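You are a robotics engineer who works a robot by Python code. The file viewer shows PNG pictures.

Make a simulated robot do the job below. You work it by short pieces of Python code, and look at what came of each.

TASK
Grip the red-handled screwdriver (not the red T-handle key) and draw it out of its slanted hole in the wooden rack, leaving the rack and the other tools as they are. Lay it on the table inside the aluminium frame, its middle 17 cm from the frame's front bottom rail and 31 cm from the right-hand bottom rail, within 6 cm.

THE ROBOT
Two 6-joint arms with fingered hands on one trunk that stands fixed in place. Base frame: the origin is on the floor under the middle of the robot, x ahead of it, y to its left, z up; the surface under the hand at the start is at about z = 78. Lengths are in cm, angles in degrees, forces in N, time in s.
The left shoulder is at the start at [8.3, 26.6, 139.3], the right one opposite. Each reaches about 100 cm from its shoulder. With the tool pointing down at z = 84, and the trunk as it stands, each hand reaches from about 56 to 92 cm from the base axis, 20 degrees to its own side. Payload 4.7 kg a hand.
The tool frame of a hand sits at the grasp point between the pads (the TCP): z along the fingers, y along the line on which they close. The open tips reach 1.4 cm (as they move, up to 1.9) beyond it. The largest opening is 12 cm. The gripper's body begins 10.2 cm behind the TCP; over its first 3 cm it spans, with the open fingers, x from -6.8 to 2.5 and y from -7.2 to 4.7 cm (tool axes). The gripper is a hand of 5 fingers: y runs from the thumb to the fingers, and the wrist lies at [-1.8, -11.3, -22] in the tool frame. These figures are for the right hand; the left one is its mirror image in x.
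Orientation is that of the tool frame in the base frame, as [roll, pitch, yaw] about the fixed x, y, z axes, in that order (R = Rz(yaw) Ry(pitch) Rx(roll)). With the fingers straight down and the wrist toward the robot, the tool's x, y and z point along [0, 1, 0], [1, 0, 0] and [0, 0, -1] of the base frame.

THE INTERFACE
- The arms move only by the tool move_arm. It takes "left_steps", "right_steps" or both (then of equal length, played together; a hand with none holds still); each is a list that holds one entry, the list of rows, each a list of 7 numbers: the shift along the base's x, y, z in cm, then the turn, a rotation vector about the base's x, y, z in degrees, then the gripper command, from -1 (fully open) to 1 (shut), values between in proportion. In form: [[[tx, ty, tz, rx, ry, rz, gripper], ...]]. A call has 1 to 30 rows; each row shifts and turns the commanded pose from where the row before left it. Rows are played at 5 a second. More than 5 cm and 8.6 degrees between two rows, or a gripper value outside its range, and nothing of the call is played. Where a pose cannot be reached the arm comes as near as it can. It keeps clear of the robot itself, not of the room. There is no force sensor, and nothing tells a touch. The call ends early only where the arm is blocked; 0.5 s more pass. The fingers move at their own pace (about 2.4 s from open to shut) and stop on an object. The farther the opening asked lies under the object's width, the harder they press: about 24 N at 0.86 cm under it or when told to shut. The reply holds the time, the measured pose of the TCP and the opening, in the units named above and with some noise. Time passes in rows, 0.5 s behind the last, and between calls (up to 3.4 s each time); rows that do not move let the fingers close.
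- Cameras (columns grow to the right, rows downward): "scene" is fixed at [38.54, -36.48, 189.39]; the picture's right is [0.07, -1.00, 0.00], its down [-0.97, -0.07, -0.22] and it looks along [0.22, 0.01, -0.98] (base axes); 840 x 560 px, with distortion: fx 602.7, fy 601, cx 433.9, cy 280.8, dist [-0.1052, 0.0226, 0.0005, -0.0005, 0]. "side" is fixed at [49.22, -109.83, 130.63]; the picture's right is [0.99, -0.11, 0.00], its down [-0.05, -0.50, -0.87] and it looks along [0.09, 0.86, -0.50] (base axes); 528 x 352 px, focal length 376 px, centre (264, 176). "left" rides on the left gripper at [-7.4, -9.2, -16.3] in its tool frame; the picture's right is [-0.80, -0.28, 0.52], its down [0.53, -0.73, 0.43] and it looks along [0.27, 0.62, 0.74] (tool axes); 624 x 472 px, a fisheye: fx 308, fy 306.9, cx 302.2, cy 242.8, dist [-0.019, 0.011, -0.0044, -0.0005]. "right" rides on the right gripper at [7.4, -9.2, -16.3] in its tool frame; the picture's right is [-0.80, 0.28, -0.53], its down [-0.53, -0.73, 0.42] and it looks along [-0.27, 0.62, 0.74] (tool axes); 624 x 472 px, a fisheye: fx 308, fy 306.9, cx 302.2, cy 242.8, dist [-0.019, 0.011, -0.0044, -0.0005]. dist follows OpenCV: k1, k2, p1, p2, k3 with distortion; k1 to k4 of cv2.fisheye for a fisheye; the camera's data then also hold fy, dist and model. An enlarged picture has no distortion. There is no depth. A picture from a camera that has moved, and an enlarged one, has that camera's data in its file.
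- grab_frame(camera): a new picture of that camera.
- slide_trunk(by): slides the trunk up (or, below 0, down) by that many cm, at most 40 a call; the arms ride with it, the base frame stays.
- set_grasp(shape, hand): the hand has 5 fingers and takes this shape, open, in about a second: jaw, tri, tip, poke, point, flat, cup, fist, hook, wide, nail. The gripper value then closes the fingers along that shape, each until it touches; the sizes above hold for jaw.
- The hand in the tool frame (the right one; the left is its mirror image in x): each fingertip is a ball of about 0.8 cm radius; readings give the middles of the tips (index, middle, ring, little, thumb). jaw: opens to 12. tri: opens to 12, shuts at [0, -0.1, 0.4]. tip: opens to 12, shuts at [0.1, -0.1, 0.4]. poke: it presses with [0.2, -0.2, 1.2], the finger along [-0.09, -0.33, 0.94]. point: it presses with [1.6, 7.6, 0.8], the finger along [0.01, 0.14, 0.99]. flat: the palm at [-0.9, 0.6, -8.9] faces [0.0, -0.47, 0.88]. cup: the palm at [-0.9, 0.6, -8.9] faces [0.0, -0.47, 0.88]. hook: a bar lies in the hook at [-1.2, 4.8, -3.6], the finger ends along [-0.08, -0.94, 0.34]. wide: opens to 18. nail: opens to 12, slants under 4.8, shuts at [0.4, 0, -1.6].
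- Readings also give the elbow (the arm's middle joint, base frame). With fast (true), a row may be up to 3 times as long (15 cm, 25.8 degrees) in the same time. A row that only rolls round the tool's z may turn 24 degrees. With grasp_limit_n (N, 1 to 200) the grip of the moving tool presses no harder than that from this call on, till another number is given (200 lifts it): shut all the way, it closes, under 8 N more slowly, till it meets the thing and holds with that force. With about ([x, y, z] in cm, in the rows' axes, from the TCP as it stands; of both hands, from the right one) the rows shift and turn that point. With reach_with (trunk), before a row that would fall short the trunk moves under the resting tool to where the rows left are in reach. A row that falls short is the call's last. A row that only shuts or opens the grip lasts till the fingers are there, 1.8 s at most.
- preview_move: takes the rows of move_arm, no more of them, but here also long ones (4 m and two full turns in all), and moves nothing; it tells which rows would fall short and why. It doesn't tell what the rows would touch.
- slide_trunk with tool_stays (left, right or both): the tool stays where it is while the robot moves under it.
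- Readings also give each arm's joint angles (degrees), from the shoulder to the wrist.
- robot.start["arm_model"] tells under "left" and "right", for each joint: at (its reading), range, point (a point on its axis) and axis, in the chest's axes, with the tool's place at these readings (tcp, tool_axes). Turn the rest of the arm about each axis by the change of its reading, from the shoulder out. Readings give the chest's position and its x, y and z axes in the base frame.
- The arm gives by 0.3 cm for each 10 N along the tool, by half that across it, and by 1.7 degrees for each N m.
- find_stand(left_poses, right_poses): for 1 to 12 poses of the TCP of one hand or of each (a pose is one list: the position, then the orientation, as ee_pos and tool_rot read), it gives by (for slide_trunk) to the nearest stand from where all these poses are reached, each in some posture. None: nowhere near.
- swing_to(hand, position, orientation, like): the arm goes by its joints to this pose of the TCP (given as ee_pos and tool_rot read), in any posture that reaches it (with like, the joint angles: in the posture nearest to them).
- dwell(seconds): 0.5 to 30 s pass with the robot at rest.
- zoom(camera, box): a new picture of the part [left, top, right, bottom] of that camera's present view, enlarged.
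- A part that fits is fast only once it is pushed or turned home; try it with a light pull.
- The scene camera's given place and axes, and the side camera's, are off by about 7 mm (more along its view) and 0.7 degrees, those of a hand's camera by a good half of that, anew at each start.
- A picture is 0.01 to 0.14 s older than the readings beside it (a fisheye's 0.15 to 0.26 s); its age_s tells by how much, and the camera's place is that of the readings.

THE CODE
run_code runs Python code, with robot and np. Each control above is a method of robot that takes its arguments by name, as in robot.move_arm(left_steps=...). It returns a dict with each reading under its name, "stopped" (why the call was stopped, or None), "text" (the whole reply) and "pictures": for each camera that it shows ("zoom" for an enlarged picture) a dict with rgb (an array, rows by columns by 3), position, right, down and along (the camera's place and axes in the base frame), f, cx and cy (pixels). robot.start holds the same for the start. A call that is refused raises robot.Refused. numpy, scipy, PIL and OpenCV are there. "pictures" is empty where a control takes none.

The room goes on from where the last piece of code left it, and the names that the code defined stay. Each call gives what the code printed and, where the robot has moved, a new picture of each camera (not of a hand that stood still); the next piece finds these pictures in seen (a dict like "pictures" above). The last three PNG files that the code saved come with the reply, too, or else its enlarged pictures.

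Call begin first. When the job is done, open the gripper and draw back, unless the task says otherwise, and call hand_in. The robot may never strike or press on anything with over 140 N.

Request:
begin()

```text
The code runs in /workdir/runs/start0.
time: 0.0
left_ee_pos: [72.85, 26.56, 104.96]
left_tool_rot: [-179.9, -0.1, 90.0]
left_gripper_width: 11.97
left_shape: jaw
left_fingertips: [[-0.73, 6.8, 0.38], [1.3, 6.82, 0.48], [3.28, 6.89, -0.01], [5.09, 6.73, -2.24], [0.0, -6.92, 0.27]]
left_joint angles: [35.6, 14.7, 0.0, 99.3, 11.3, -96.4, 11.8]
left_elbow: [35.66, 34.73, 107.34]
right_ee_pos: [42.09, -57.19, 105.03]
right_tool_rot: [-179.9, -0.1, 90.0]
right_gripper_width: 11.97
right_shape: jaw
right_fingertips: [[0.74, 6.87, 0.43], [-1.31, 6.85, 0.55], [-3.25, 6.93, 0.07], [-5.18, 6.74, -2.2], [0.0, -6.85, 0.25]]
right_joint angles: [-35.1, 100.8, 0.0, 123.5, 41.1, -27.2, 60.3]
right_elbow: [5.47, -68.65, 146.55]
trunk travel left (down, up): [-86.5, 7.5]
chest position: [0.47, -0.1, 138.88]
chest axes: [[1.0, 0.0, -0.0032], [0.0, 1.0, 0.0016], [0.0032, -0.0016, 1.0]]
at 0 s; pictures: scene, right, left, side
```

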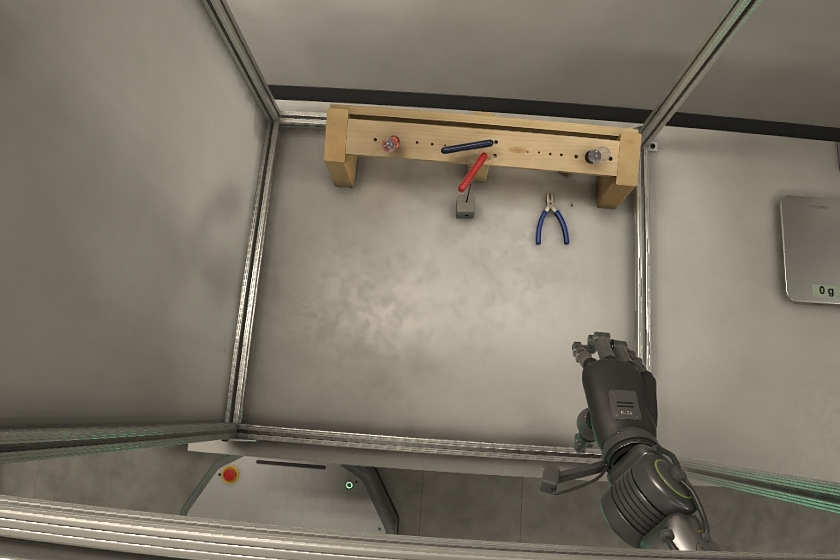

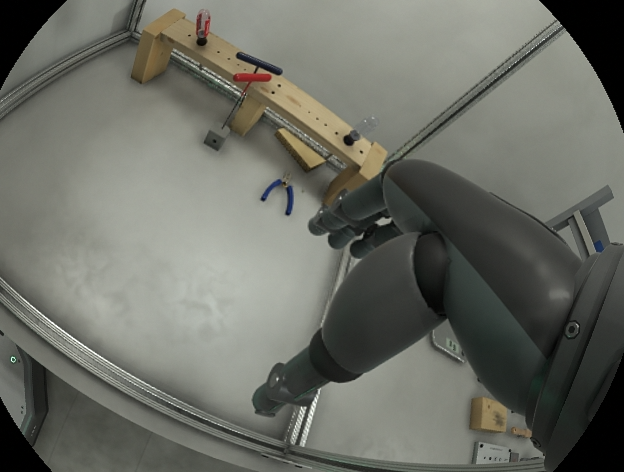

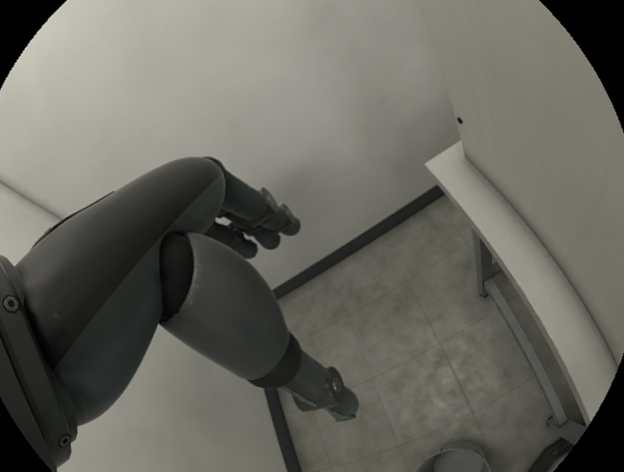

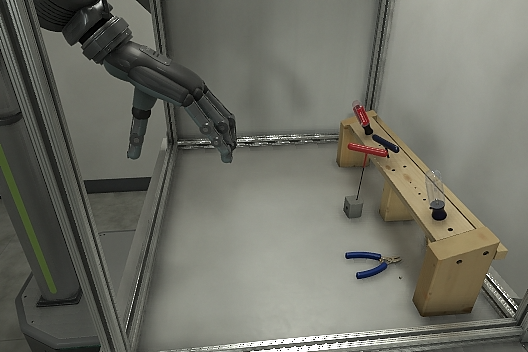

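```python
import json
from PIL import Image
print(robot.start.keys())
print(robot.start['arm_model'])
for k,v in robot.start['pictures'].items():
    print(k,{a:b for a,b in v.items() if a!='rgb'})
z1=robot.zoom(camera='scene',box=[320,90,460,200])
z2=robot.zoom(camera='side',box=[320,85,420,185])
z3=robot.zoom(camera='right',box=[150,0,270,100])
for i,z in enumerate([z1,z2,z3]):
    print({a:b for a,b in z['pictures']['zoom'].items() if a!='rgb'}, z['pictures']['zoom']['rgb'].shape)
    Image.fromarray(z['pictures']['zoom']['rgb']).save(f'z{i}.png')
```

```text
dict_keys(['stopped', 'text', 'time', 'left_ee_pos', 'left_tool_rot', 'left_gripper_width', 'left_shape', 'left_fingertips', 'left_joint angles', 'left_elbow', 'right_ee_pos', 'right_tool_rot', 'right_gripper_width', 'right_shape', 'right_fingertips', 'right_joint angles', 'right_elbow', 'trunk travel left (down, up)', 'chest position', 'chest axes', 'pictures', 'arm_model'])
{'left': {'at': [35.64, 14.74, 0.0, 99.29, 11.28, -96.43, 11.75], 'range': [[-66.0, 170.0], [-23.0, 147.0], [0.0, 0.0], [2.0, 144.0], [-164.0, 164.0], [-115.0, 115.0], [-172.0, 172.0]], 'point': [[6.55, 19.35, 0.02], [7.85, 26.78, 0.42], [15.34, 29.32, -9.66], [35.44, 34.68, -31.36], [45.1, 33.12, -26.5], [60.75, 28.66, -11.44], [64.08, 28.66, -15.82]], 'axis': [[0.001, -0.9558, -0.294], [0.8109, -0.1713, 0.5595], [0.0, 0.0, 0.0], [-0.0241, -0.9651, -0.2606], [-0.7059, 0.201, -0.6792], [-0.162, -0.9793, -0.1214], [-0.6062, 0.0017, 0.7953]], 'slides': [False, False, False, False, False, False, False], 'tcp': [72.21, 26.83, -33.41], 'tool_axes': [[0.0, 1.0, -0.0022], [1.0, 0.0, 0.0055], [0.0055, -0.0022, -1.0]]}, 'right': {'at': [-35.15, 100.82, 0.0, 123.47, 41.07, -27.16, 60.28], 'range': [[-66.0, 170.0], [-23.0, 147.0], [0.0, 0.0], [2.0, 144.0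], [-164.0, 164.0], [-115.0, 115.0], [-172.0, 172.0]], 'point': [[6.55, -18.91, 0.08], [5.26, -26.34, 0.48], [4.44, -38.84, 3.15], [5.16, -68.56, 7.61], [13.95, -67.38, 1.23], [29.9, -58.61, -11.43], [33.23, -58.61, -15.81]], 'axis': [[-0.001, -0.9549, 0.297], [-0.8195, 0.171, 0.547], [0.0, 0.0, 0.0], [0.5695, 0.1354, 0.8108], [0.7192, 0.3955, -0.5712], [0.6909, -0.4947, 0.5273], [0.6061, -0.0013, -0.7954]], 'slides': [False, False, False, False, False, False, False], 'tcp': [41.36, -56.86, -33.41], 'tool_axes': [[-0.0003, 1.0, -0.0018], [1.0, 0.0003, 0.0054], [0.0054, -0.0018, -1.0]]}}
scene {'position': array([ 38.54, -36.48, 189.39]), 'right': array([ 0.0675, -0.9977,  0.    ]), 'down': array([-0.9738, -0.0659, -0.2175]), 'along': array([ 0.217 ,  0.0147, -0.9761]), 'f': 602.7, 'cx': 433.9, 'cy': 280.8, 'fy': 601.0, 'dist': array([-0.1052,  0.0226,  0.0005, -0.0005,  0.    ]), 'model': 'radial', 'age_s': 0.022}
right {'position': array([ 32.82, -49.81, 121.43]), 'right': array([ 0.2812, -0.8039,  0.5239]), 'down': array([-0.7331, -0.5323, -0.4233]), 'along': array([ 0.6192, -0.2652, -0.7391]), 'f': 308.0, 'cx': 302.2, 'cy': 242.8, 'fy': 306.9, 'dist': array([-0.019 ,  0.011 , -0.0044, -0.0005]), 'model': 'fisheye', 'age_s': 0.201}
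left {'position': array([ 63.79,  19.03, 121.39]), 'right': array([-0.2804, -0.8026, -0.5264]), 'down': array([-0.7319,  0.5336, -0.4237]), 'along': array([ 0.621 ,  0.2664, -0.7371]), 'f': 308.0, 'cx': 302.2, 'cy': 242.8, 'fy': 306.9, 'dist': array([-0.019 ,  0.011 , -0.0044, -0.0005]), 'model': 'fisheye', 'age_s': 0.225}
side {'position': array([  49.22, -109.83,  130.63]), 'right': array([ 0.9945, -0.1051,  0.    ]), 'down': array([-0.0523, -0.4951, -0.8673]), 'along': array([ 0.0912,  0.8625, -0.4978]), 'f': 375.8, 'cx': 264.0, 'cy': 176.0, 'age_s': 0.037}
{'position': array([ 38.54, -36.48, 189.39]), 'right': array([ 0.0675, -0.9977,  0.    ]), 'down': array([-0.9738, -0.0659, -0.2175]), 'along': array([ 0.217 ,  0.0147, -0.9761]), 'f': 3010.9, 'cx': 642.5, 'cy': 970.1, 'age_s': 0.022} (564, 840, 3)
{'position': array([  49.22, -109.83,  130.63]), 'right': array([ 0.9945, -0.1051,  0.    ]), 'down': array([-0.0523, -0.4951, -0.8673]), 'along': array([ 0.0912,  0.8625, -0.4978]), 'f': 1322.8, 'cx': -109.1, 'cy': 320.3, 'age_s': 0.037} (352, 528, 3)
{'position': array([ 32.82, -49.81, 121.43]), 'right': array([ 0.2812, -0.8039,  0.5239]), 'down': array([-0.7331, -0.5323, -0.4233]), 'along': array([ 0.6192, -0.2652, -0.7391]), 'f': 939.2, 'cx': 708.6, 'cy': 1099.3, 'age_s': 0.201} (624, 624, 3)
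at 0 s; pictures: z0.png, z1.png, z2.png
```

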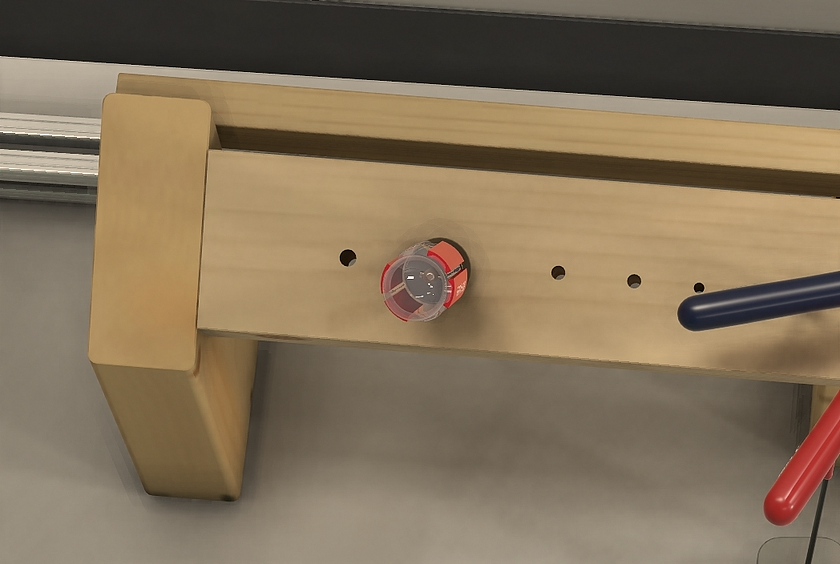

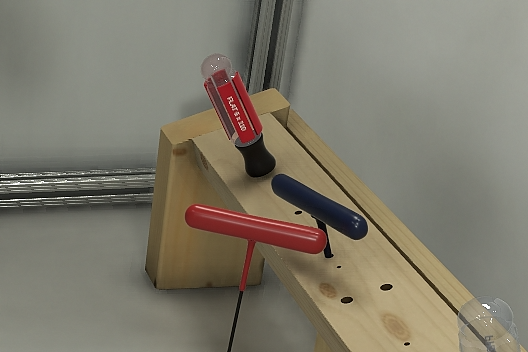

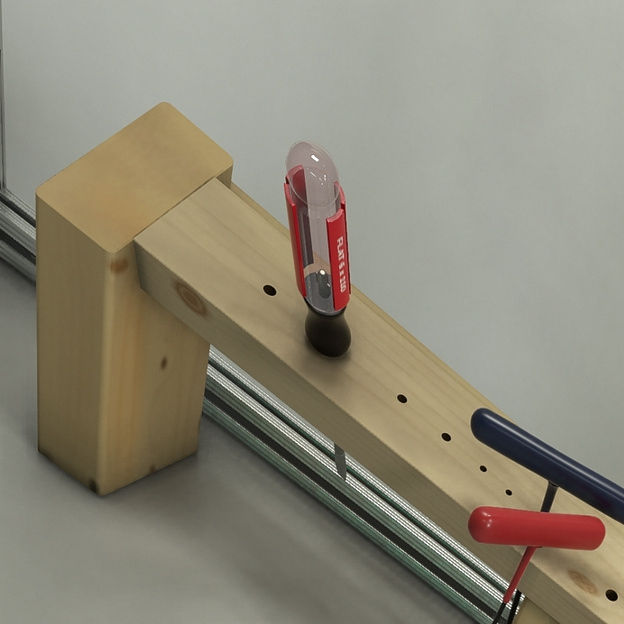

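```python
import cv2
from scipy.spatial.transform import Rotation as Rot
np.set_printoptions(precision=3,suppress=True)
def ray(c,u,v):
    m=c.get('model')
    K=np.array([[c['f'],0,c['cx']],[0,c.get('fy',c['f']),c['cy']],[0,0,1.]])
    p=np.array([[[u,v]]],float)
    if m=='fisheye': x,y=cv2.fisheye.undistortPoints(p,K,np.array(c['dist'],float))[0,0]
    elif m=='radial': x,y=cv2.undistortPoints(p,K,np.array(c['dist'],float))[0,0]
    else: x,y=(u-c['cx'])/c['f'],(v-c['cy'])/c.get('fy',c['f'])
    d=x*np.array(c['right'])+y*np.array(c['down'])+np.array(c['along'])
    return np.array(c['position'],float),d/np.linalg.norm(d)
def proj(c,P):
    P=np.atleast_2d(np.array(P,float))-np.array(c['position'])
    Q=np.stack([P@c['right'],P@c['down'],P@c['along']],1)
    m=c.get('model')
    K=np.array([[c['f'],0,c['cx']],[0,c.get('fy',c['f']),c['cy']],[0,0,1.]])
    if m=='fisheye': return cv2.fisheye.projectPoints(Q[None],np.zeros(3),np.zeros(3),K,np.array(c['dist'],float))[0][0]
    d=np.array(c['dist'],float) if m=='radial' else np.zeros(5)
    return cv2.projectPoints(Q,np.zeros(3),np.zeros(3),K,d)[0][:,0]
def tri(*rs):
    A=np.zeros((3,3));b=np.zeros(3)
    for o,d in rs:
        M=np.eye(3)-np.outer(d,d);A+=M;b+=M@o
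    p=np.linalg.solve(A,b)
    return p,[round(float(np.linalg.norm(np.cross(p-o,d))),2) for o,d in rs]
def onz(c,u,v,z):
    o,d=ray(c,u,v);return o+d*(z-o[2])/d[2]
Z=[z['pictures']['zoom'] for z in (z1,z2,z3)]
S=robot.start['pictures']
print('top',tri(ray(Z[0],414,289),ray(Z[1],216,69),ray(Z[2],312,168)))
print('bottom',tri(ray(Z[0],441,265),ray(Z[1],260,165),ray(Z[2],329,339)))
print('hole left',tri(ray(Z[0],347.5,258),ray(Z[2],269.5,290)))
print('hole r1',tri(ray(Z[0],558,272.5),ray(Z[2],402,398.5)))
print('hole r2',tri(ray(Z[0],634,281),ray(Z[2],446.5,436.5)))
print('hole r3',tri(ray(Z[0],699,287.5),ray(Z[2],483,468.5)))
print('leg foot',tri(ray(Z[0],240,499),ray(Z[1],156,289),ray(Z[2],102,495)))
print('red T ends',tri(ray(Z[0],780,508),ray(Z[1],196,215),ray(Z[2],485,524)))
print('blue T ends',tri(ray(Z[0],696,313),ray(Z[1],283,185),ray(Z[2],488,424)))
for n,(u,v) in dict(fl=(240,425),fr=(640,452),bl=(281,125),br=(637,145),mid=(440,436)).items():
    print(n,onz(S['scene'],u,v,78),onz(S['scene'],u,v,81))
z4=robot.zoom(camera='scene',box=[180,380,400,500])
z5=robot.zoom(camera='scene',box=[520,300,740,500])
z6=robot.zoom(camera='side',box=[100,200,330,352])
for i,z in enumerate([z4,z5,z6]):
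    Image.fromarray(z['pictures']['zoom']['rgb']).save(f'z{i}.png')
```

```text
top (array([ 80.05 , -26.51 , 100.692]), [0.18, 0.16, 0.14])
bottom (array([ 84.253, -26.586,  93.309]), [0.17, 0.31, 0.43])
hole left (array([ 84.743, -23.221,  92.64 ]), [0.16, 0.16])
hole r1 (array([ 84.665, -30.587,  92.688]), [0.18, 0.18])
hole r2 (array([ 84.517, -33.253,  92.703]), [0.19, 0.19])
hole r3 (array([ 84.437, -35.511,  92.661]), [0.18, 0.18])
leg foot (array([ 80.663, -18.136,  79.178]), [0.18, 0.15, 0.3])
red T ends (array([ 75.397, -38.798,  95.783]), [0.3, 0.18, 0.29])
blue T ends (array([ 82.036, -35.587,  96.056]), [0.31, 0.19, 0.26])
fl [33.939 -1.32  78.   ] [34.063 -2.267 81.   ]
fr [ 33.973 -74.312  78.   ] [ 34.096 -73.293  81.   ]
bl [93.778 -1.494 78.   ] [92.291 -2.436 81.   ]
br [ 94.388 -74.075  78.   ] [ 92.884 -73.063  81.   ]
mid [ 34.715 -37.843  78.   ] [ 34.818 -37.806  81.   ]
at 0 s; pictures: z0.png, z1.png, z2.png
```

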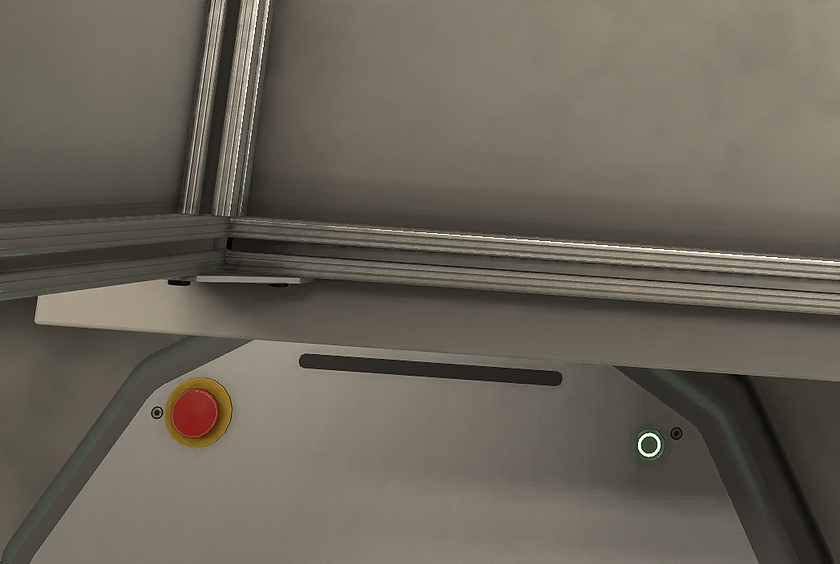

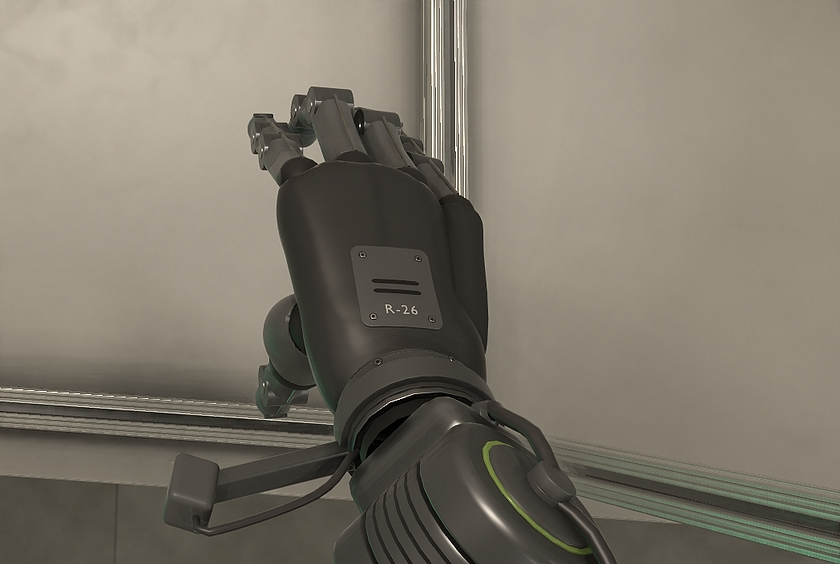

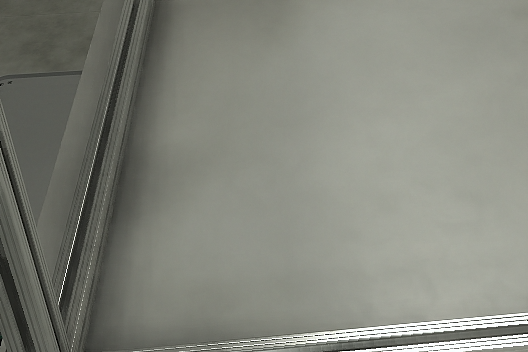

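```python
top=np.array([80.05,-26.51,100.69]);bot=np.array([84.25,-26.59,93.31])
a=(top-bot)/np.linalg.norm(top-bot);print(a,np.degrees(np.arccos(a[2])))
for s in [0,4,6,8,10,11,12,13]:
    print(s,bot-a*s,proj(Z[2],bot-a*s))
# top rail
for u,v in [(0,497),(0,540),(300,530),(700,552)]:
    o,d=ray(S['scene'],u,v); print('toprail',o+d*(32.8-o[0])/d[0])
# plate edges
print('plate front-left corner',tri(ray(Z[0],198,329),ray(Z[2],135,240)))
print('plate back-left corner',tri(ray(Z[0],209,150),ray(Z[2],216,177)))
print('leg top fr',tri(ray(Z[0],194,370),ray(Z[2],110,252)))
print('leg top fl',tri(ray(Z[0],90,360),ray(Z[2],37,193)))
print('leg top bl',tri(ray(Z[0],105,95),ray(Z[2],163,101)))
def graspR(a,th,ph):
    n1=np.array([0,1.,0]);n1=n1-a*(n1@a);n1/=np.linalg.norm(n1);n0=np.cross(n1,a)
    th,ph=np.radians([th,ph]);n=np.cos(ph)*n0+np.sin(ph)*n1
    z=-np.cos(th)*a+np.sin(th)*n;x=np.sin(th)*a+np.cos(th)*n
    return np.stack([x,np.cross(z,x),z],1)
def eul(R): return Rot.from_matrix(R).as_euler('xyz',degrees=True)
def RofE(e): return Rot.from_euler('xyz',e,degrees=True).as_matrix()
cur=robot.start
def prev(poses,g=-1):
    p=np.array(cur['right_ee_pos']);R=RofE(cur['right_tool_rot']);rows=[]
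    for P,Q in poses:
        rows.append([*map(float,np.array(P)-p),*map(float,Rot.from_matrix(Q@R.T).as_rotvec(degrees=True)),g]);p=np.array(P);R=Q
    return robot.preview_move(right_steps=[rows])
for th,ph in [(60,0),(60,20),(70,20),(60,35)]:
    R=graspR(a,th,ph);G=bot+a*6.3
    print(th,ph,R,G,'wrist',G+R@[-1.8,-11.3,-22])
    r=prev([(G-R[:,2]*14+[0,0,6],R),(G-R[:,2]*8,R),(G,R),(G+a*14,R)])
    print(r['text'])
```

```text
[-0.495  0.009  0.869] 29.64891803100184
0 [ 84.25 -26.59  93.31] [[325.885 328.066]]
4 [ 86.228 -26.628  89.834] [[331.781 387.196]]
6 [ 87.218 -26.647  88.096] [[334.406 413.527]]
8 [ 88.207 -26.665  86.357] [[336.847 438.006]]
10 [ 89.196 -26.684  84.619] [[339.122 460.821]]
11 [ 89.691 -26.694  83.75 ] [[340.203 471.657]]
12 [ 90.185 -26.703  82.881] [[341.248 482.137]]
13 [ 90.68  -26.712  82.012] [[342.259 492.278]]
toprail [ 32.8   -15.689 160.271]
toprail [ 32.8   -21.317 167.779]
toprail [ 32.8   -30.683 160.366]
toprail [ 32.8   -49.488 159.922]
plate front-left corner (array([ 82.196, -18.124,  91.685]), [0.18, 0.18])
plate back-left corner (array([ 87.953, -18.207,  93.693]), [0.16, 0.16])
leg top fr (array([ 80.791, -18.002,  91.277]), [0.11, 0.11])
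leg top fl (array([ 81.017, -14.351,  91.149]), [0.17, 0.17])
leg top bl (array([ 89.519, -14.449,  94.144]), [0.11, 0.11])
60 0 [[ 0.006 -0.005  1.   ]
 [ 0.008 -1.    -0.005]
 [ 1.     0.008 -0.006]] [ 81.134 -26.531  98.785] wrist [ 59.176 -15.142  97.029]
right hand would fall short: row 1, 2, 3, 4 (row 1: the arm would meet the robot's body; short by 4.6 cm and 14.0 degrees; the last pose is in reach with the trunk moved by -20.0 cm; with reach_with the robot looks for a place from which the rows are in reach)
right fingertips at the last pose, as now bent (base frame): [[74.2, -33.1, 111.9], [74.3, -33.2, 109.9], [73.8, -33.3, 107.9], [71.6, -33.1, 106.1], [74.2, -19.4, 111.1]]
60 20 [[-0.019  0.293  0.956]
 [ 0.179 -0.94   0.291]
 [ 0.984  0.177 -0.034]] [ 81.134 -26.531  98.785] wrist [ 56.828 -22.648  95.774]
right hand would fall short: row 3 (row 3: joint 6 at its end (1 is at the shoulder); short by 2.1 cm and 1.0 degrees; another posture of the arm reaches the last pose; with reach_with the robot looks for a place from which the rows are in reach)
right fingertips at the last pose, as now bent (base frame): [[76.2, -32.5, 113.0], [76.4, -32.8, 111.0], [76.0, -33.4, 109.1], [73.8, -34.2, 107.4], [72.2, -19.8, 109.9]]
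70 20 [[-0.185  0.293  0.938]
 [ 0.126 -0.94   0.318]
 [ 0.975  0.177  0.137]] [ 81.134 -26.531  98.785] wrist [ 57.519 -23.139  92.021]
right hand would fall short: row 1, 2, 3, 4 (row 1: joint 6 at its end (1 is at the shoulder); short by 1.9 cm and 6.0 degrees; another posture of the arm reaches the last pose; with reach_with the robot looks for a place from which the rows are in reach)
right fingertips at the last pose, as now bent (base frame): [[76.1, -32.5, 113.1], [76.6, -32.7, 111.2], [76.5, -33.2, 109.2], [74.7, -34.0, 107.1], [72.2, -19.7, 110.0]]
60 35 [[-0.071  0.495  0.866]
 [ 0.295 -0.819  0.492]
 [ 0.953  0.29  -0.088]] [ 81.134 -26.531  98.785] wrist [ 56.616 -28.63   95.718]
right hand would fall short: row 3 (row 3: joint 6 at its end (1 is at the shoulder); short by 4.1 cm and 1.0 degrees; another posture of the arm reaches the last pose; with reach_with the robot looks for a place from which the rows are in reach)
right fingertips at the last pose, as now bent (base frame): [[77.5, -31.5, 113.7], [77.8, -32.1, 111.8], [77.5, -33.0, 110.0], [75.6, -34.4, 108.4], [70.8, -20.5, 109.1]]
at 0 s; pictures: scene, side
```

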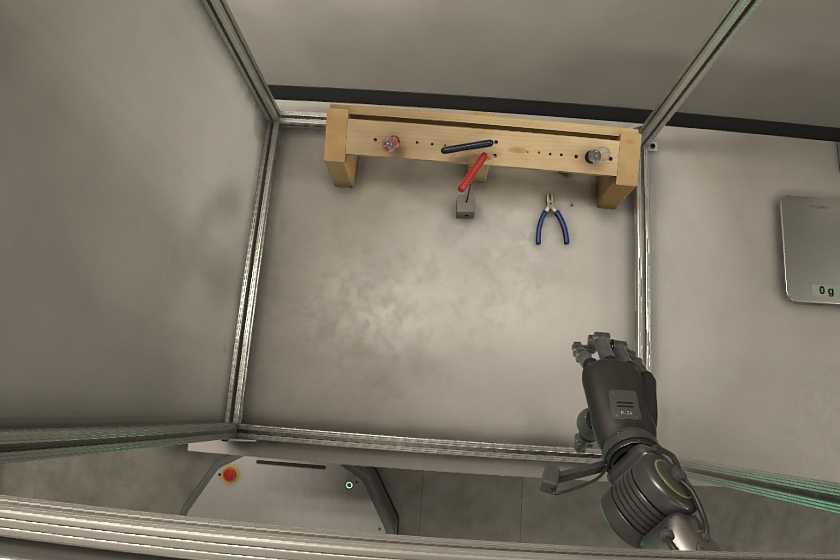

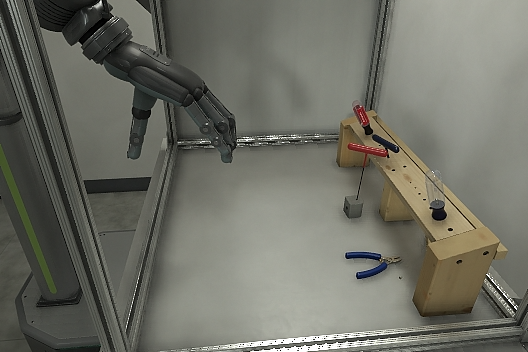

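```python
from scipy.optimize import least_squares
AM=robot.start['arm_model']['right']
q0=np.array(AM['at']);PT=np.array(AM['point']);AX=np.array(AM['axis']);RG=np.array(AM['range'])
CH=np.array(robot.start['chest position']);CA=np.array(robot.start['chest axes']).T
def fk(q,dz=0):
    R=np.eye(3);t=np.zeros(3);pts=[]
    for i in range(7):
        pts.append(R@PT[i]+t)
        if i==2: continue
        Ri=Rot.from_rotvec(AX[i]/np.linalg.norm(AX[i])*np.radians(q[i]-q0[i])).as_matrix()
        t=R@(PT[i]-Ri@PT[i])+t;R=R@Ri
    p=R@np.array(AM['tcp'])+t;T=R@np.array(AM['tool_axes']).T
    o=CH+[0,0,dz]
    return CA@p+o,CA@T,np.array(pts)@CA.T+o
print(fk(q0))
idx=[0,1,3,4,5,6]
def ik(P,Q,qs,dz=0):
    def f(v):
        q=np.zeros(7);q[idx]=v;p,T,_=fk(q,dz)
        return np.r_[p-P,20*Rot.from_matrix(T@Q.T).as_rotvec()]
    r=least_squares(f,np.clip(np.array(qs)[idx],RG[idx,0]+.1,RG[idx,1]-.1),bounds=(RG[idx,0],RG[idx,1]),max_nfev=60)
    q=np.zeros(7);q[idx]=r.x;return q,np.linalg.norm(r.fun)
def allik(P,Q,dz=0,n=12):
    rng=np.random.default_rng(0);out=[]
    for k in range(n):
        q,e=ik(P,Q,q0 if k==0 else rng.uniform(RG[:,0],RG[:,1]+1e-9),dz)
        if e<0.1 and not any(np.abs(q-o).max()<3 for o in out): out.append(q)
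    return out
for dz in [0,-15]:
  for th,ph in [(45,0),(45,30),(60,0),(60,25)]:
    R=graspR(a,th,ph);G=bot+a*6.3
    print(dz,th,ph)
    for q in allik(G,R,dz,8): print('   ',q.round(0),'elbow',fk(q,dz)[2][3].round(0),'wrist',fk(q,dz)[2][5].round(0))
```

```text
(array([ 41.723, -56.907, 105.247]), array([[-0.   ,  1.   ,  0.002],
       [ 1.   ,  0.   , -0.   ],
       [-0.   ,  0.002, -1.   ]]), array([[  7.02 , -19.01 , 138.909],
       [  5.732, -26.441, 139.301],
       [  4.92 , -38.945, 141.954],
       [  5.654, -68.672, 146.364],
       [ 14.424, -67.482, 139.958],
       [ 30.333, -58.692, 127.261],
       [ 33.649, -58.685, 122.87 ]]))
0 45 0
    [ 25.  -6.   0.  75. -72. -51. 149.] elbow [ 27. -20. 101.] wrist [ 59. -15. 103.]
0 45 30
    [ 18.   3.   0.  81. -50. -24. 120.] elbow [ 24. -28.  99.] wrist [ 56. -25. 101.]
0 60 0
0 60 25
-15 45 0
    [ 30.  -6.   0.  94. -58. -63. 125.] elbow [ 31. -20.  88.] wrist [ 59. -15. 103.]
-15 45 30
    [ 24.   5.   0. 101. -26. -44.  95.] elbow [ 28. -29.  86.] wrist [ 56. -25. 101.]
-15 60 0
    [ 26.  -7.   0.  88. -73. -50. 148.] elbow [ 28. -20.  87.] wrist [ 59. -15.  97.]
-15 60 25
    [ 21.   4.   0.  94. -46. -28. 124.] elbow [ 26. -28.  85.] wrist [ 57. -25.  96.]
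at 0 s; pictures: none, as the robot has not moved
```

```python
from scipy.spatial.transform import Slerp
def placeR(th,yaw):
    # screwdriver horizontal; handle end points along yaw; tool z leans toward the tip
    av=np.array([np.cos(np.radians(yaw)),np.sin(np.radians(yaw)),0]);n=np.array([0,0,-1.]);th=np.radians(th)
    z=-np.cos(th)*av+np.sin(th)*n;x=np.sin(th)*av+np.cos(th)*n
    return np.stack([x,np.cross(z,x),z],1),av
def track(poses,dz,qs=q0,n=6,show=True):
    p,R,_=fk(qs,dz);q=np.array(qs);allq=[]
    for P,Q in poses:
        sl=Slerp([0,1],Rot.from_matrix([R,Q]));em=0
        for s in np.linspace(0,1,n+1)[1:]:
            q,e=ik(p+(np.array(P)-p)*s,sl(s).as_matrix(),q,dz);em=max(em,e);allq.append(q)
        p,R=np.array(P),Q
        pts=fk(q,dz)[2]
        if show: print('   ',np.round(P),q.round(0),'err',round(em,2),'el',pts[3].round(0),'wr',pts[5].round(0))
    return allq
for dz,th,ph in [(-6,60,15),(-6,55,20),(-8,60,20)]:
    R=graspR(a,th,ph);G=bot+a*6.0
    print(dz,th,ph)
    track([([62,-38,108],graspR(a,35,45)),(G-R[:,2]*10+[0,0,3],R),(G,R),(G+a*14,R)],dz)
for dz in [0,-8]:
  for yaw in [0,45,90,135,180]:
    R,av=placeR(60,yaw);P=np.array([51,-43,80.5])+av*6
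    print(dz,yaw,R[:,2],R[:,1])
    for q in allik(P,R,dz,5): print('   ',q.round(0),'elbow',fk(q,dz)[2][3].round(0),'wrist',fk(q,dz)[2][5].round(0))
```

```text
-6 60 15
    [ 62 -38 108] [  2.  34.   0. 130.   2. -55.  86.] err 0.0 el [ 12. -51.  98.] wr [ 38. -40. 114.]
    [ 72. -29. 102.] [  8.  -3.   0. 102. -64. -30. 138.] err 0.0 el [ 16. -24.  91.] wr [ 48. -23.  99.]
    [ 81. -27.  99.] [ 20.  -2.   0.  80. -82. -31. 161.] err 0.0 el [ 25. -24.  94.] wr [ 57. -21.  96.]
    [ 74. -26. 111.] [ 16.  -5.   0. 108. -51. -39. 120.] err 0.0 el [ 21. -22.  93.] wr [ 50. -21. 108.]
-6 55 20
    [ 62 -38 108] [  2.  34.   0. 130.   2. -55.  86.] err 0.0 el [ 12. -51.  98.] wr [ 38. -40. 114.]
    [ 72. -29. 103.] [  8.   0.   0. 107. -46. -32. 119.] err 0.0 el [ 16. -26.  91.] wr [ 47. -25. 102.]
    [ 81. -27.  99.] [ 20.   0.   0.  84. -67. -28. 142.] err 0.0 el [ 24. -26.  94.] wr [ 57. -22.  97.]
    [ 74. -26. 111.] [ 16.  -2.   0. 111. -39. -43. 107.] err 0.0 el [ 22. -24.  93.] wr [ 50. -22. 110.]
-8 60 20
    [ 62 -38 108] [  3.  36.   0. 132.   3. -58.  88.] err 0.0 el [ 13. -52.  97.] wr [ 38. -40. 114.]
    [ 72. -29. 102.] [  8.   1.   0. 106. -51. -28. 127.] err 0.0 el [ 16. -27.  89.] wr [ 47. -26.  99.]
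    [ 81. -27.  99.] [ 20.   0.   0.  84. -73. -26. 151.] err 0.0 el [ 25. -26.  92.] wr [ 57. -23.  96.]
    [ 74. -26. 111.] [ 16.  -1.   0. 111. -41. -39. 112.] err 0.0 el [ 22. -25.  91.] wr [ 50. -22. 108.]
0 0 [-0.5    0.    -0.866] [ 0. -1. -0.]
    [  33.   11.    0.   54.  -27. -112.   75.] elbow [ 34. -32. 106.] wrist [ 66. -32. 100.]
0 45 [-0.354 -0.354 -0.866] [ 0.707 -0.707  0.   ]
    [ 15.   1.   0.  85. -44. -91.  35.] elbow [ 21. -26.  98.] wrist [ 54. -24. 100.]
0 90 [-0.    -0.5   -0.866] [ 1. -0.  0.]
    [ -4.   0.   0. 107. -25. -64.  -8.] elbow [  7. -27.  96.] wrist [ 40. -28. 100.]
    [ -4.   0.   0. 107. 155.  64. 172.] elbow [  7. -27.  96.] wrist [ 40. -28. 100.]
0 135 [ 0.354 -0.354 -0.866] [0.707 0.707 0.   ]
    [-14.  20.   0. 112.  27. -52. -54.] elbow [ -1. -41.  99.] wrist [ 32. -40. 100.]
    [ -14.   20.    0.  112. -153.   52.  126.] elbow [ -1. -41.  99.] wrist [ 32. -40. 100.]
0 180 [ 0.5   -0.    -0.866] [0. 1. 0.]
    [ -10.   38.    0.   96. -100.   63.   69.] elbow [  3. -53. 105.] wrist [ 36. -54. 100.]
-8 0 [-0.5    0.    -0.866] [ 0. -1. -0.]
-8 45 [-0.354 -0.354 -0.866] [ 0.707 -0.707  0.   ]
    [  17.    2.    0.   97.  -45. -101.   26.] elbow [ 23. -27.  91.] wrist [ 54. -24. 100.]
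-8 90 [-0.    -0.5   -0.866] [ 1. -0.  0.]
    [ -1.   1.   0. 119. -23. -78. -13.] elbow [  9. -28.  88.] wrist [ 40. -28. 100.]
    [ -1.   1.   0. 119. 157.  78. 167.] elbow [  9. -28.  88.] wrist [ 40. -28. 100.]
-8 135 [ 0.354 -0.354 -0.866] [0.707 0.707 0.   ]
    [-12.  26.   0. 124.  27. -63. -44.] elbow [  1. -45.  93.] wrist [ 32. -40. 100.]
    [ -12.   25.    0.  124. -153.   63.  136.] elbow [  1. -45.  93.] wrist [ 32. -40. 100.]
-8 180 [ 0.5   -0.    -0.866] [0. 1. 0.]
    [-11.  46.   0. 108. -98.  62.  81.] elbow [  3. -57. 102.] wrist [ 36. -54. 100.]
at 0 s; pictures: none, as the robot has not moved
```

```python
def mkrows(poses,g,step=2.5,ang=6.0,start=None):
    p=np.array(cur['right_ee_pos']);R=RofE(cur['right_tool_rot']);rows=[]
    if start is not None: p,R=start
    for P,Q in poses:
        dp=np.array(P,float)-p;rv=Rot.from_matrix(Q@R.T).as_rotvec(degrees=True)
        n=max(1,int(np.ceil(max(np.linalg.norm(dp)/step,np.linalg.norm(rv)/ang))))
        rows+= [[*map(float,dp/n),*map(float,rv/n),float(g)]]*n
        p=np.array(P,float);R=Q
    return rows
def show(r):
    print('stopped',r['stopped'],'pos',r['right_ee_pos'],'rot',r['right_tool_rot'],'w',r['right_gripper_width'],'q',r['right_joint angles'],'el',r['right_elbow'])
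def go(poses,g,step=2.5,ang=6.0,**kw):
    global cur
    rows=mkrows(poses,g,step,ang)
    for i in range(0,len(rows),30):
        pv=robot.preview_move(right_steps=[rows[i:i+30]])
        if 'would fall short' in pv['text']:
            print('PREVIEW:',pv['text']);return None
        cur=robot.move_arm(right_steps=[rows[i:i+30]],**kw);show(cur)
        if cur['stopped']: print(cur['text']);return None
    return cur
cur=robot.slide_trunk(by=-8);print(cur['text'])
Rg=graspR(a,60,17);G=bot+a*6.3
W1=(np.array([60,-40,108.]),graspR(a,25,55))
W2=(G+a*7-Rg[:,2]*8,Rg)
print(prev([W1,W2,(G+a*7,Rg),(G,Rg),(G+a*14,Rg)])['text'])
qs=track([W1,W2,(G+a*7,Rg),(G,Rg),(G+a*14,Rg)],-8,np.array(cur['right_joint angles']))
for q in qs[:12]:
    p,T,pts=fk(q,-8);print(q.round(0),pts[3].round(0),pts[5].round(0),(p+T@[7.4,-9.2,-16.3]).round(0))
```

```text
time: 1.7
left_ee_pos: [72.95, 26.47, 97.05]
left_tool_rot: [-179.9, -0.1, 90.0]
left_gripper_width: 11.97
left_shape: jaw
left_fingertips: [[-0.73, 6.8, 0.38], [1.3, 6.82, 0.48], [3.28, 6.89, -0.01], [5.09, 6.73, -2.24], [0.0, -6.92, 0.27]]
left_joint angles: [35.7, 14.6, 0.0, 99.3, 11.1, -96.4, 11.7]
left_elbow: [35.82, 34.42, 99.49]
right_ee_pos: [42.02, -57.22, 97.01]
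right_tool_rot: [-179.9, -0.1, 90.0]
right_gripper_width: 11.96
right_shape: jaw
right_fingertips: [[0.74, 6.87, 0.43], [-1.31, 6.85, 0.55], [-3.25, 6.93, 0.07], [-5.18, 6.74, -2.2], [0.0, -6.85, 0.25]]
right_joint angles: [-34.8, 100.3, 0.0, 123.4, 42.0, -27.5, 59.1]
right_elbow: [5.51, -68.85, 138.08]
trunk travel left (down, up): [-78.5, 15.5]
chest position: [0.43, -0.23, 130.91]
chest axes: [[1.0, 0.0, -0.0029], [0.0, 1.0, 0.0016], [0.0029, -0.0016, 1.0]]
every row is in reach
right fingertips at the last pose, as now bent (base frame): [[76.0, -32.6, 112.9], [76.1, -32.9, 110.9], [75.7, -33.4, 109.0], [73.5, -34.0, 107.2], [72.5, -19.6, 110.1]]
    [ 60. -40. 108.] [  3.  46.   0. 134.  12. -62.  80.] err 0.0 el [ 12. -57. 102.] wr [ 37. -42. 117.]
    [ 70. -28. 105.] [  8.  -3.   0. 112. -49. -34. 120.] err 0.0 el [ 16. -24.  89.] wr [ 46. -23. 102.]
    [ 78. -26. 105.] [ 17.  -2.   0.  99. -57. -34. 130.] err 0.0 el [ 23. -24.  91.] wr [ 54. -21. 102.]
    [ 81. -27.  99.] [ 20.  -1.   0.  84. -75. -29. 153.] err 0.0 el [ 25. -25.  92.] wr [ 57. -21.  96.]
    [ 74. -26. 111.] [ 17.  -3.   0. 111. -45. -41. 114.] err 0.0 el [ 22. -23.  91.] wr [ 50. -21. 108.]
[-28.  94.   0. 126.  39. -32.  65.] [  4. -69. 134.] [ 31. -57. 119.] [ 34. -47. 115.]
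[-21.  87.   0. 128.  36. -37.  70.] [  4. -69. 128.] [ 32. -55. 119.] [ 36. -45. 116.]
[-15.  78.   0. 131.  31. -44.  75.] [  4. -68. 122.] [ 33. -52. 119.] [ 38. -43. 117.]
[ -8.  68.   0. 132.  26. -51.  78.] [  6. -66. 115.] [ 34. -49. 119.] [ 40. -40. 118.]
[ -2.  58.   0. 134.  20. -57.  80.] [  9. -63. 108.] [ 35. -46. 118.] [ 42. -38. 119.]
[  3.  46.   0. 134.  12. -62.  80.] [ 12. -57. 102.] [ 37. -42. 117.] [ 45. -35. 120.]
[  4.  37.   0. 133.   4. -60.  82.] [ 13. -52.  97.] [ 38. -40. 114.] [ 46. -33. 118.]
[  4.  27.   0. 130.  -4. -56.  84.] [ 13. -46.  93.] [ 39. -37. 112.] [ 47. -31. 117.]
[  4.  18.   0. 127. -12. -51.  88.] [ 14. -40.  91.] [ 40. -34. 109.] [ 48. -29. 116.]
[  5.  10.   0. 123. -21. -44.  94.] [ 14. -34.  89.] [ 42. -31. 107.] [ 49. -27. 114.]
[  6.   3.   0. 118. -33. -38. 105.] [ 15. -29.  89.] [ 44. -27. 104.] [ 50. -25. 113.]
[  8.  -3.   0. 112. -49. -34. 120.] [ 16. -24.  89.] [ 46. -23. 102.] [ 52. -23. 111.]
at 2 s; pictures: scene, right, left, side
```

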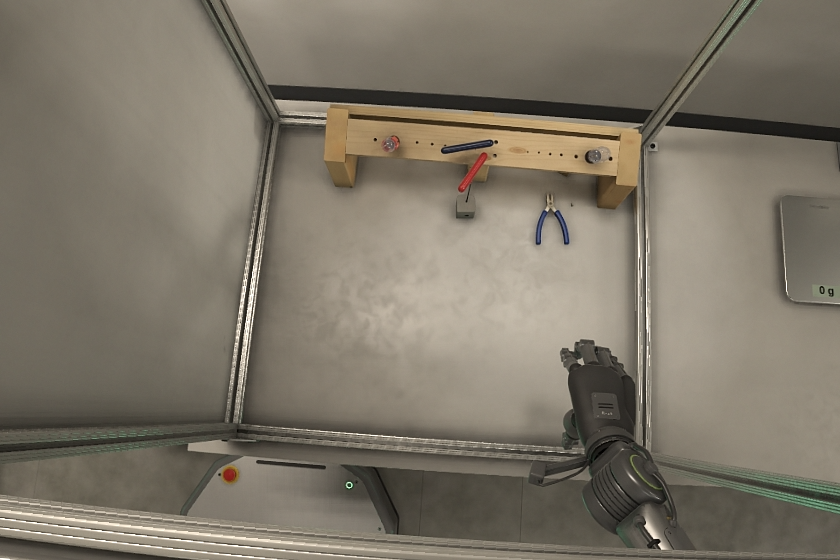

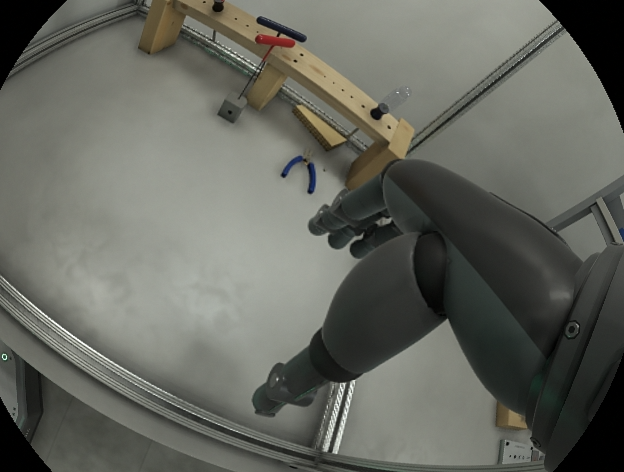

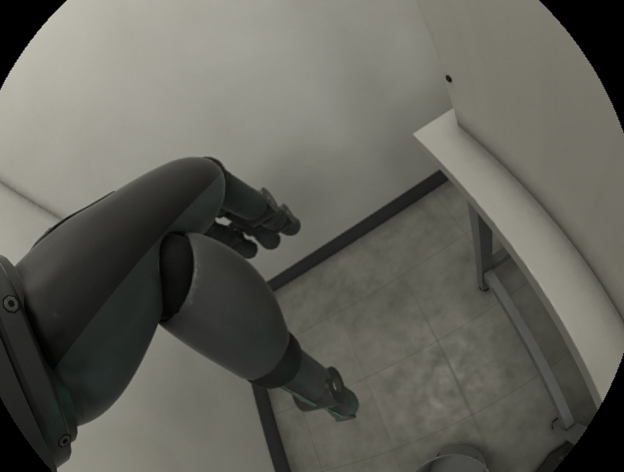

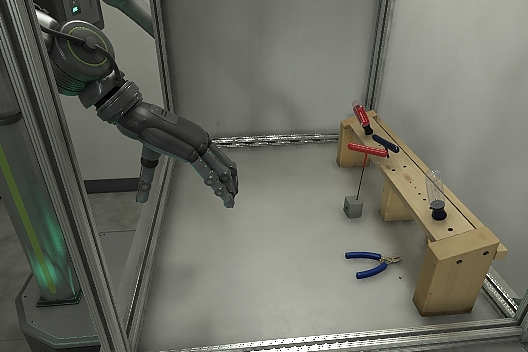

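```python
go([W1],-1,step=2.0,ang=5)
v1=robot.grab_frame(camera='right')['pictures']['right']
uv=proj(v1,[top+a*2,bot,bot-a*12]);print(uv)
def zoomon(cam,c,pts,m=25,name='z.png'):
    uv=proj(c,pts);lo=uv.min(0)-m;hi=uv.max(0)+m
    H,W=c['rgb'].shape[:2]
    box=[int(max(0,lo[0])),int(max(0,lo[1])),int(min(W,hi[0])),int(min(H,hi[1]))]
    z=robot.zoom(camera=cam,box=box)['pictures']['zoom']
    Image.fromarray(z['rgb']).save(name);return z
ZA=zoomon('right',v1,[top+a*2,bot,bot-a*12],name='za.png');print(proj(ZA,[top,bot,bot-a*12]))
```

```text
stopped None pos [59.65, -39.81, 108.04] rot [148.8, -38.3, 71.6] w 11.96 q [2.7, 46.7, 0.0, 135.5, 11.6, -63.2, 80.8] el [11.99, -57.39, 101.78]
[[147.437 278.472]
 [166.873 313.652]
 [182.722 339.924]]
[[281.535 170.173]
 [360.888 304.739]
 [438.525 436.393]]
at 6 s; pictures: scene, right, side, za.png
```

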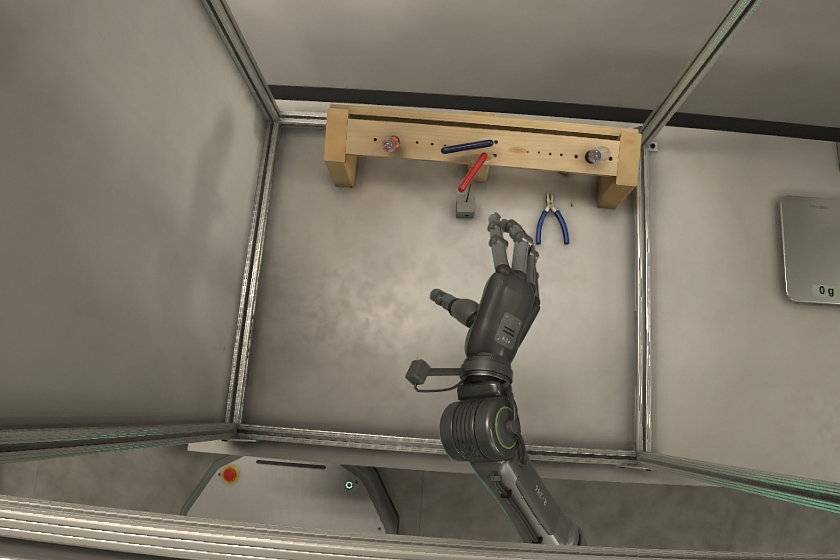

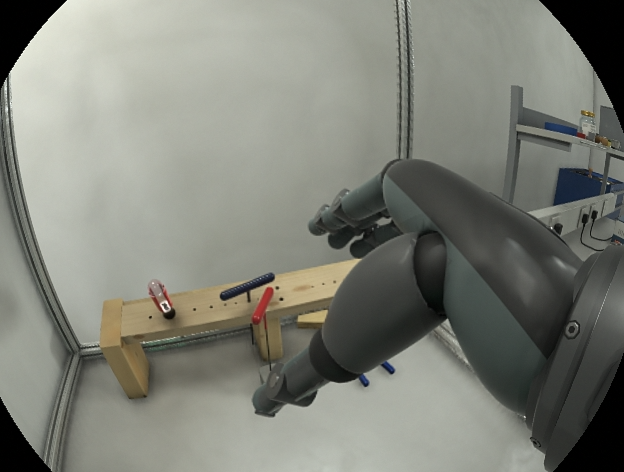

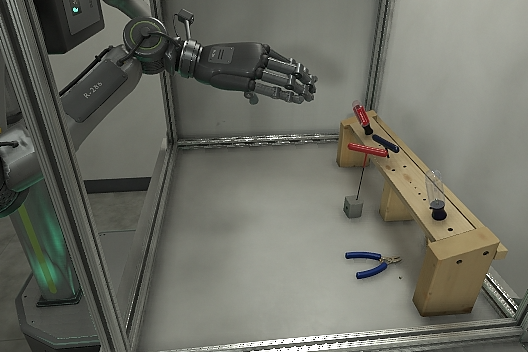

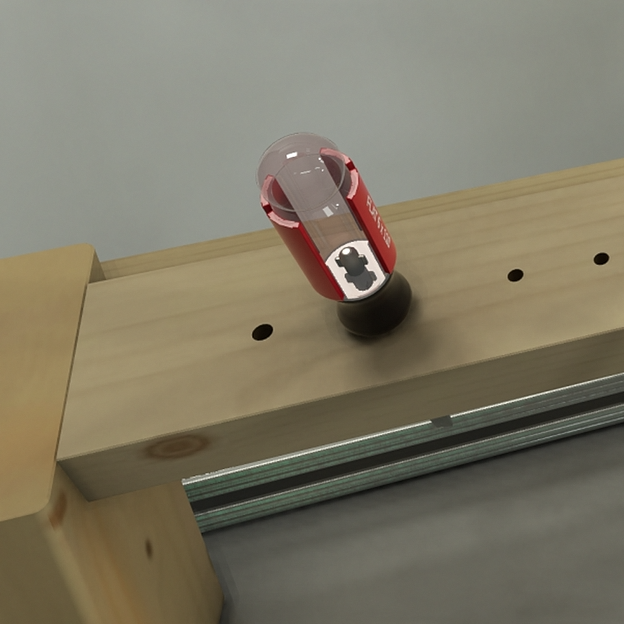

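```python
go([W2],-0.15,step=1.5,ang=4)
print(cur['right_fingertips'])
v2=robot.grab_frame(camera='right')['pictures']['right']
ZB=zoomon('right',v2,[top+a*2,bot,bot-a*12],m=35,name='zb.png');print(proj(ZB,[top,bot,bot-a*12]))
zs=robot.zoom(camera='side',box=[330,90,400,150])['pictures']['zoom'];Image.fromarray(zs['rgb']).save('zs.png')
print(proj(zs,[top,bot]))
```

```text
stopped None pos [69.81, -28.51, 105.2] rot [101.6, -80.9, 92.5] w 6.87 q [7.2, -3.6, 0.0, 113.2, -48.7, -33.9, 119.6] el [15.68, -24.0, 88.72]
[[0.62, 4.29, 0.45], [-1.35, 4.28, 0.47], [-3.29, 4.4, -0.02], [-5.12, 4.67, -1.51], [0.05, -4.39, 0.38]]
[[205.544 178.103]
 [335.37  299.237]
 [463.695 418.971]]
[[210.558  88.65 ]
 [286.197 252.942]]
at 10 s; pictures: scene, right, side, zb.png, zs.png
```

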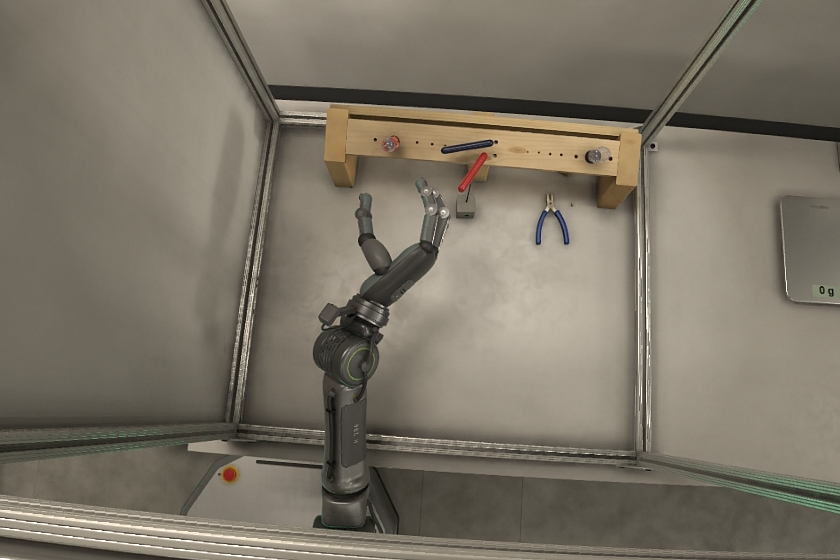

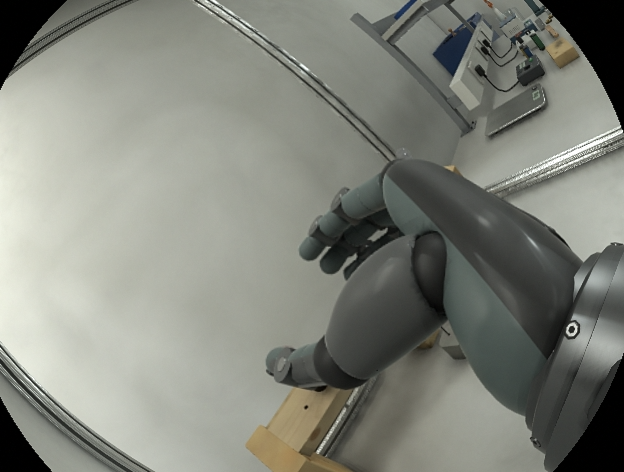

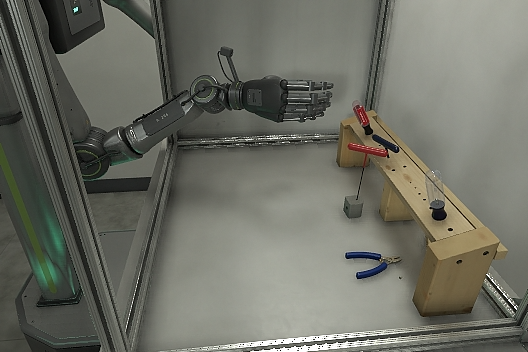

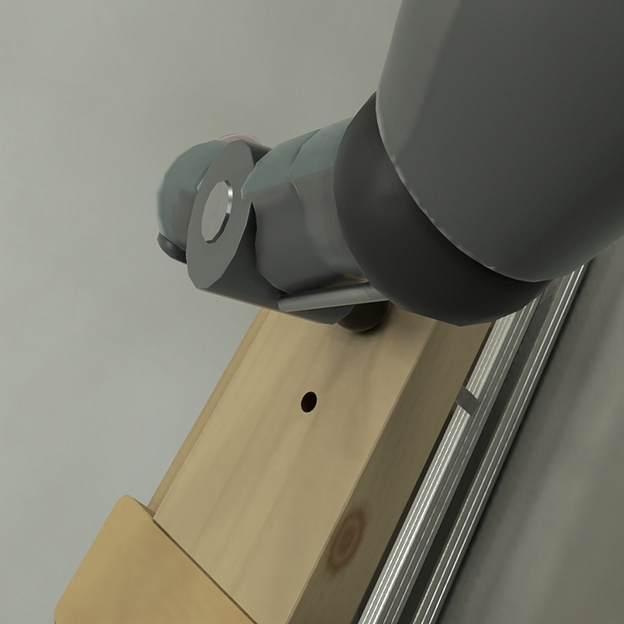

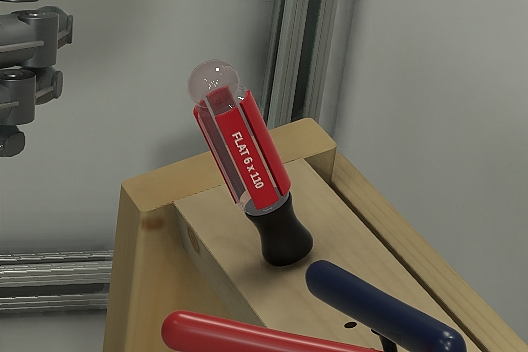

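```python
print('dome',tri(ray(Z[0],414,289),ray(Z[2],312,168),ray(ZA,301,174),ray(zs,214,85)))
print('dome hand only',tri(ray(Z[2],312,168),ray(ZA,301,174)))
print('ball',tri(ray(Z[0],441,266),ray(Z[2],329,335),ray(ZA,374,301),ray(zs,288,244)))
print('ball hand only',tri(ray(Z[2],329,335),ray(ZA,374,301)))
print('tip',tri(ray(Z[2],343,481),ray(ZA,443,427),ray(ZB,471,410)))
print('hole',tri(ray(Z[2],269.5,290),ray(ZA,262,331.5),ray(ZB,309,402)))
print('hole all',tri(ray(Z[0],347.5,258),ray(Z[2],269.5,290),ray(ZA,262,331.5),ray(ZB,309,402)))
print('plate FL',tri(ray(Z[2],135,240),ray(ZA,57,459)),'BL',tri(ray(Z[2],216,177),ray(ZA,89,283),ray(ZB,154,516)))
def tips(r=None):
    r=r or cur
    return np.array(r['right_ee_pos'])+np.array(r['right_fingertips'])@RofE(r['right_tool_rot']).T
def overlay(c,pts,name,col=(0,255,0)):
    im=np.ascontiguousarray(c['rgb']).copy()
    for u,v in proj(c,pts): cv2.circle(im,(int(round(u)),int(round(v))),3,col,1)
    Image.fromarray(im).save(name)
T=tips();print(T)
za=robot.zoom(camera='scene',box=[335,120,500,250])['pictures']['zoom'];overlay(za,np.vstack([T,top,bot]),'za.png')
zb=robot.zoom(camera='side',box=[280,65,400,160])['pictures']['zoom'];overlay(zb,np.vstack([T,top,bot]),'zb.png')
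zc=zoomon('right',v2,T,m=25,name='zc.png');overlay(zc,T,'zc.png')
```

```text
dome (array([ 80.002, -26.659, 100.68 ]), [0.28, 0.03, 0.32, 0.25])
dome hand only (array([ 78.958, -27.166, 101.087]), [0.02, 0.02])
ball (array([ 84.178, -26.732,  93.457]), [0.3, 0.29, 0.26, 0.31])
ball hand only (array([ 84.066, -26.954,  93.345]), [0.1, 0.1])
tip (array([ 89.668, -27.013,  83.389]), [0.02, 0.22, 0.21])
hole (array([ 84.046, -23.791,  92.99 ]), [0.1, 0.25, 0.34])
hole all (array([ 84.574, -23.52 ,  92.697]), [0.43, 0.1, 0.26, 0.46])
plate FL (array([ 81.727, -18.704,  92.134]), [0.08, 0.08]) BL (array([ 87.139, -18.892,  94.04 ]), [0.13, 0.24, 0.35])
[[ 71.285 -32.411 106.463]
 [ 71.316 -32.708 104.515]
 [ 70.883 -33.248 102.634]
 [ 69.516 -34.155 100.916]
 [ 69.111 -24.207 104.557]]
at 10 s; pictures: za.png, zb.png, zc.png
```

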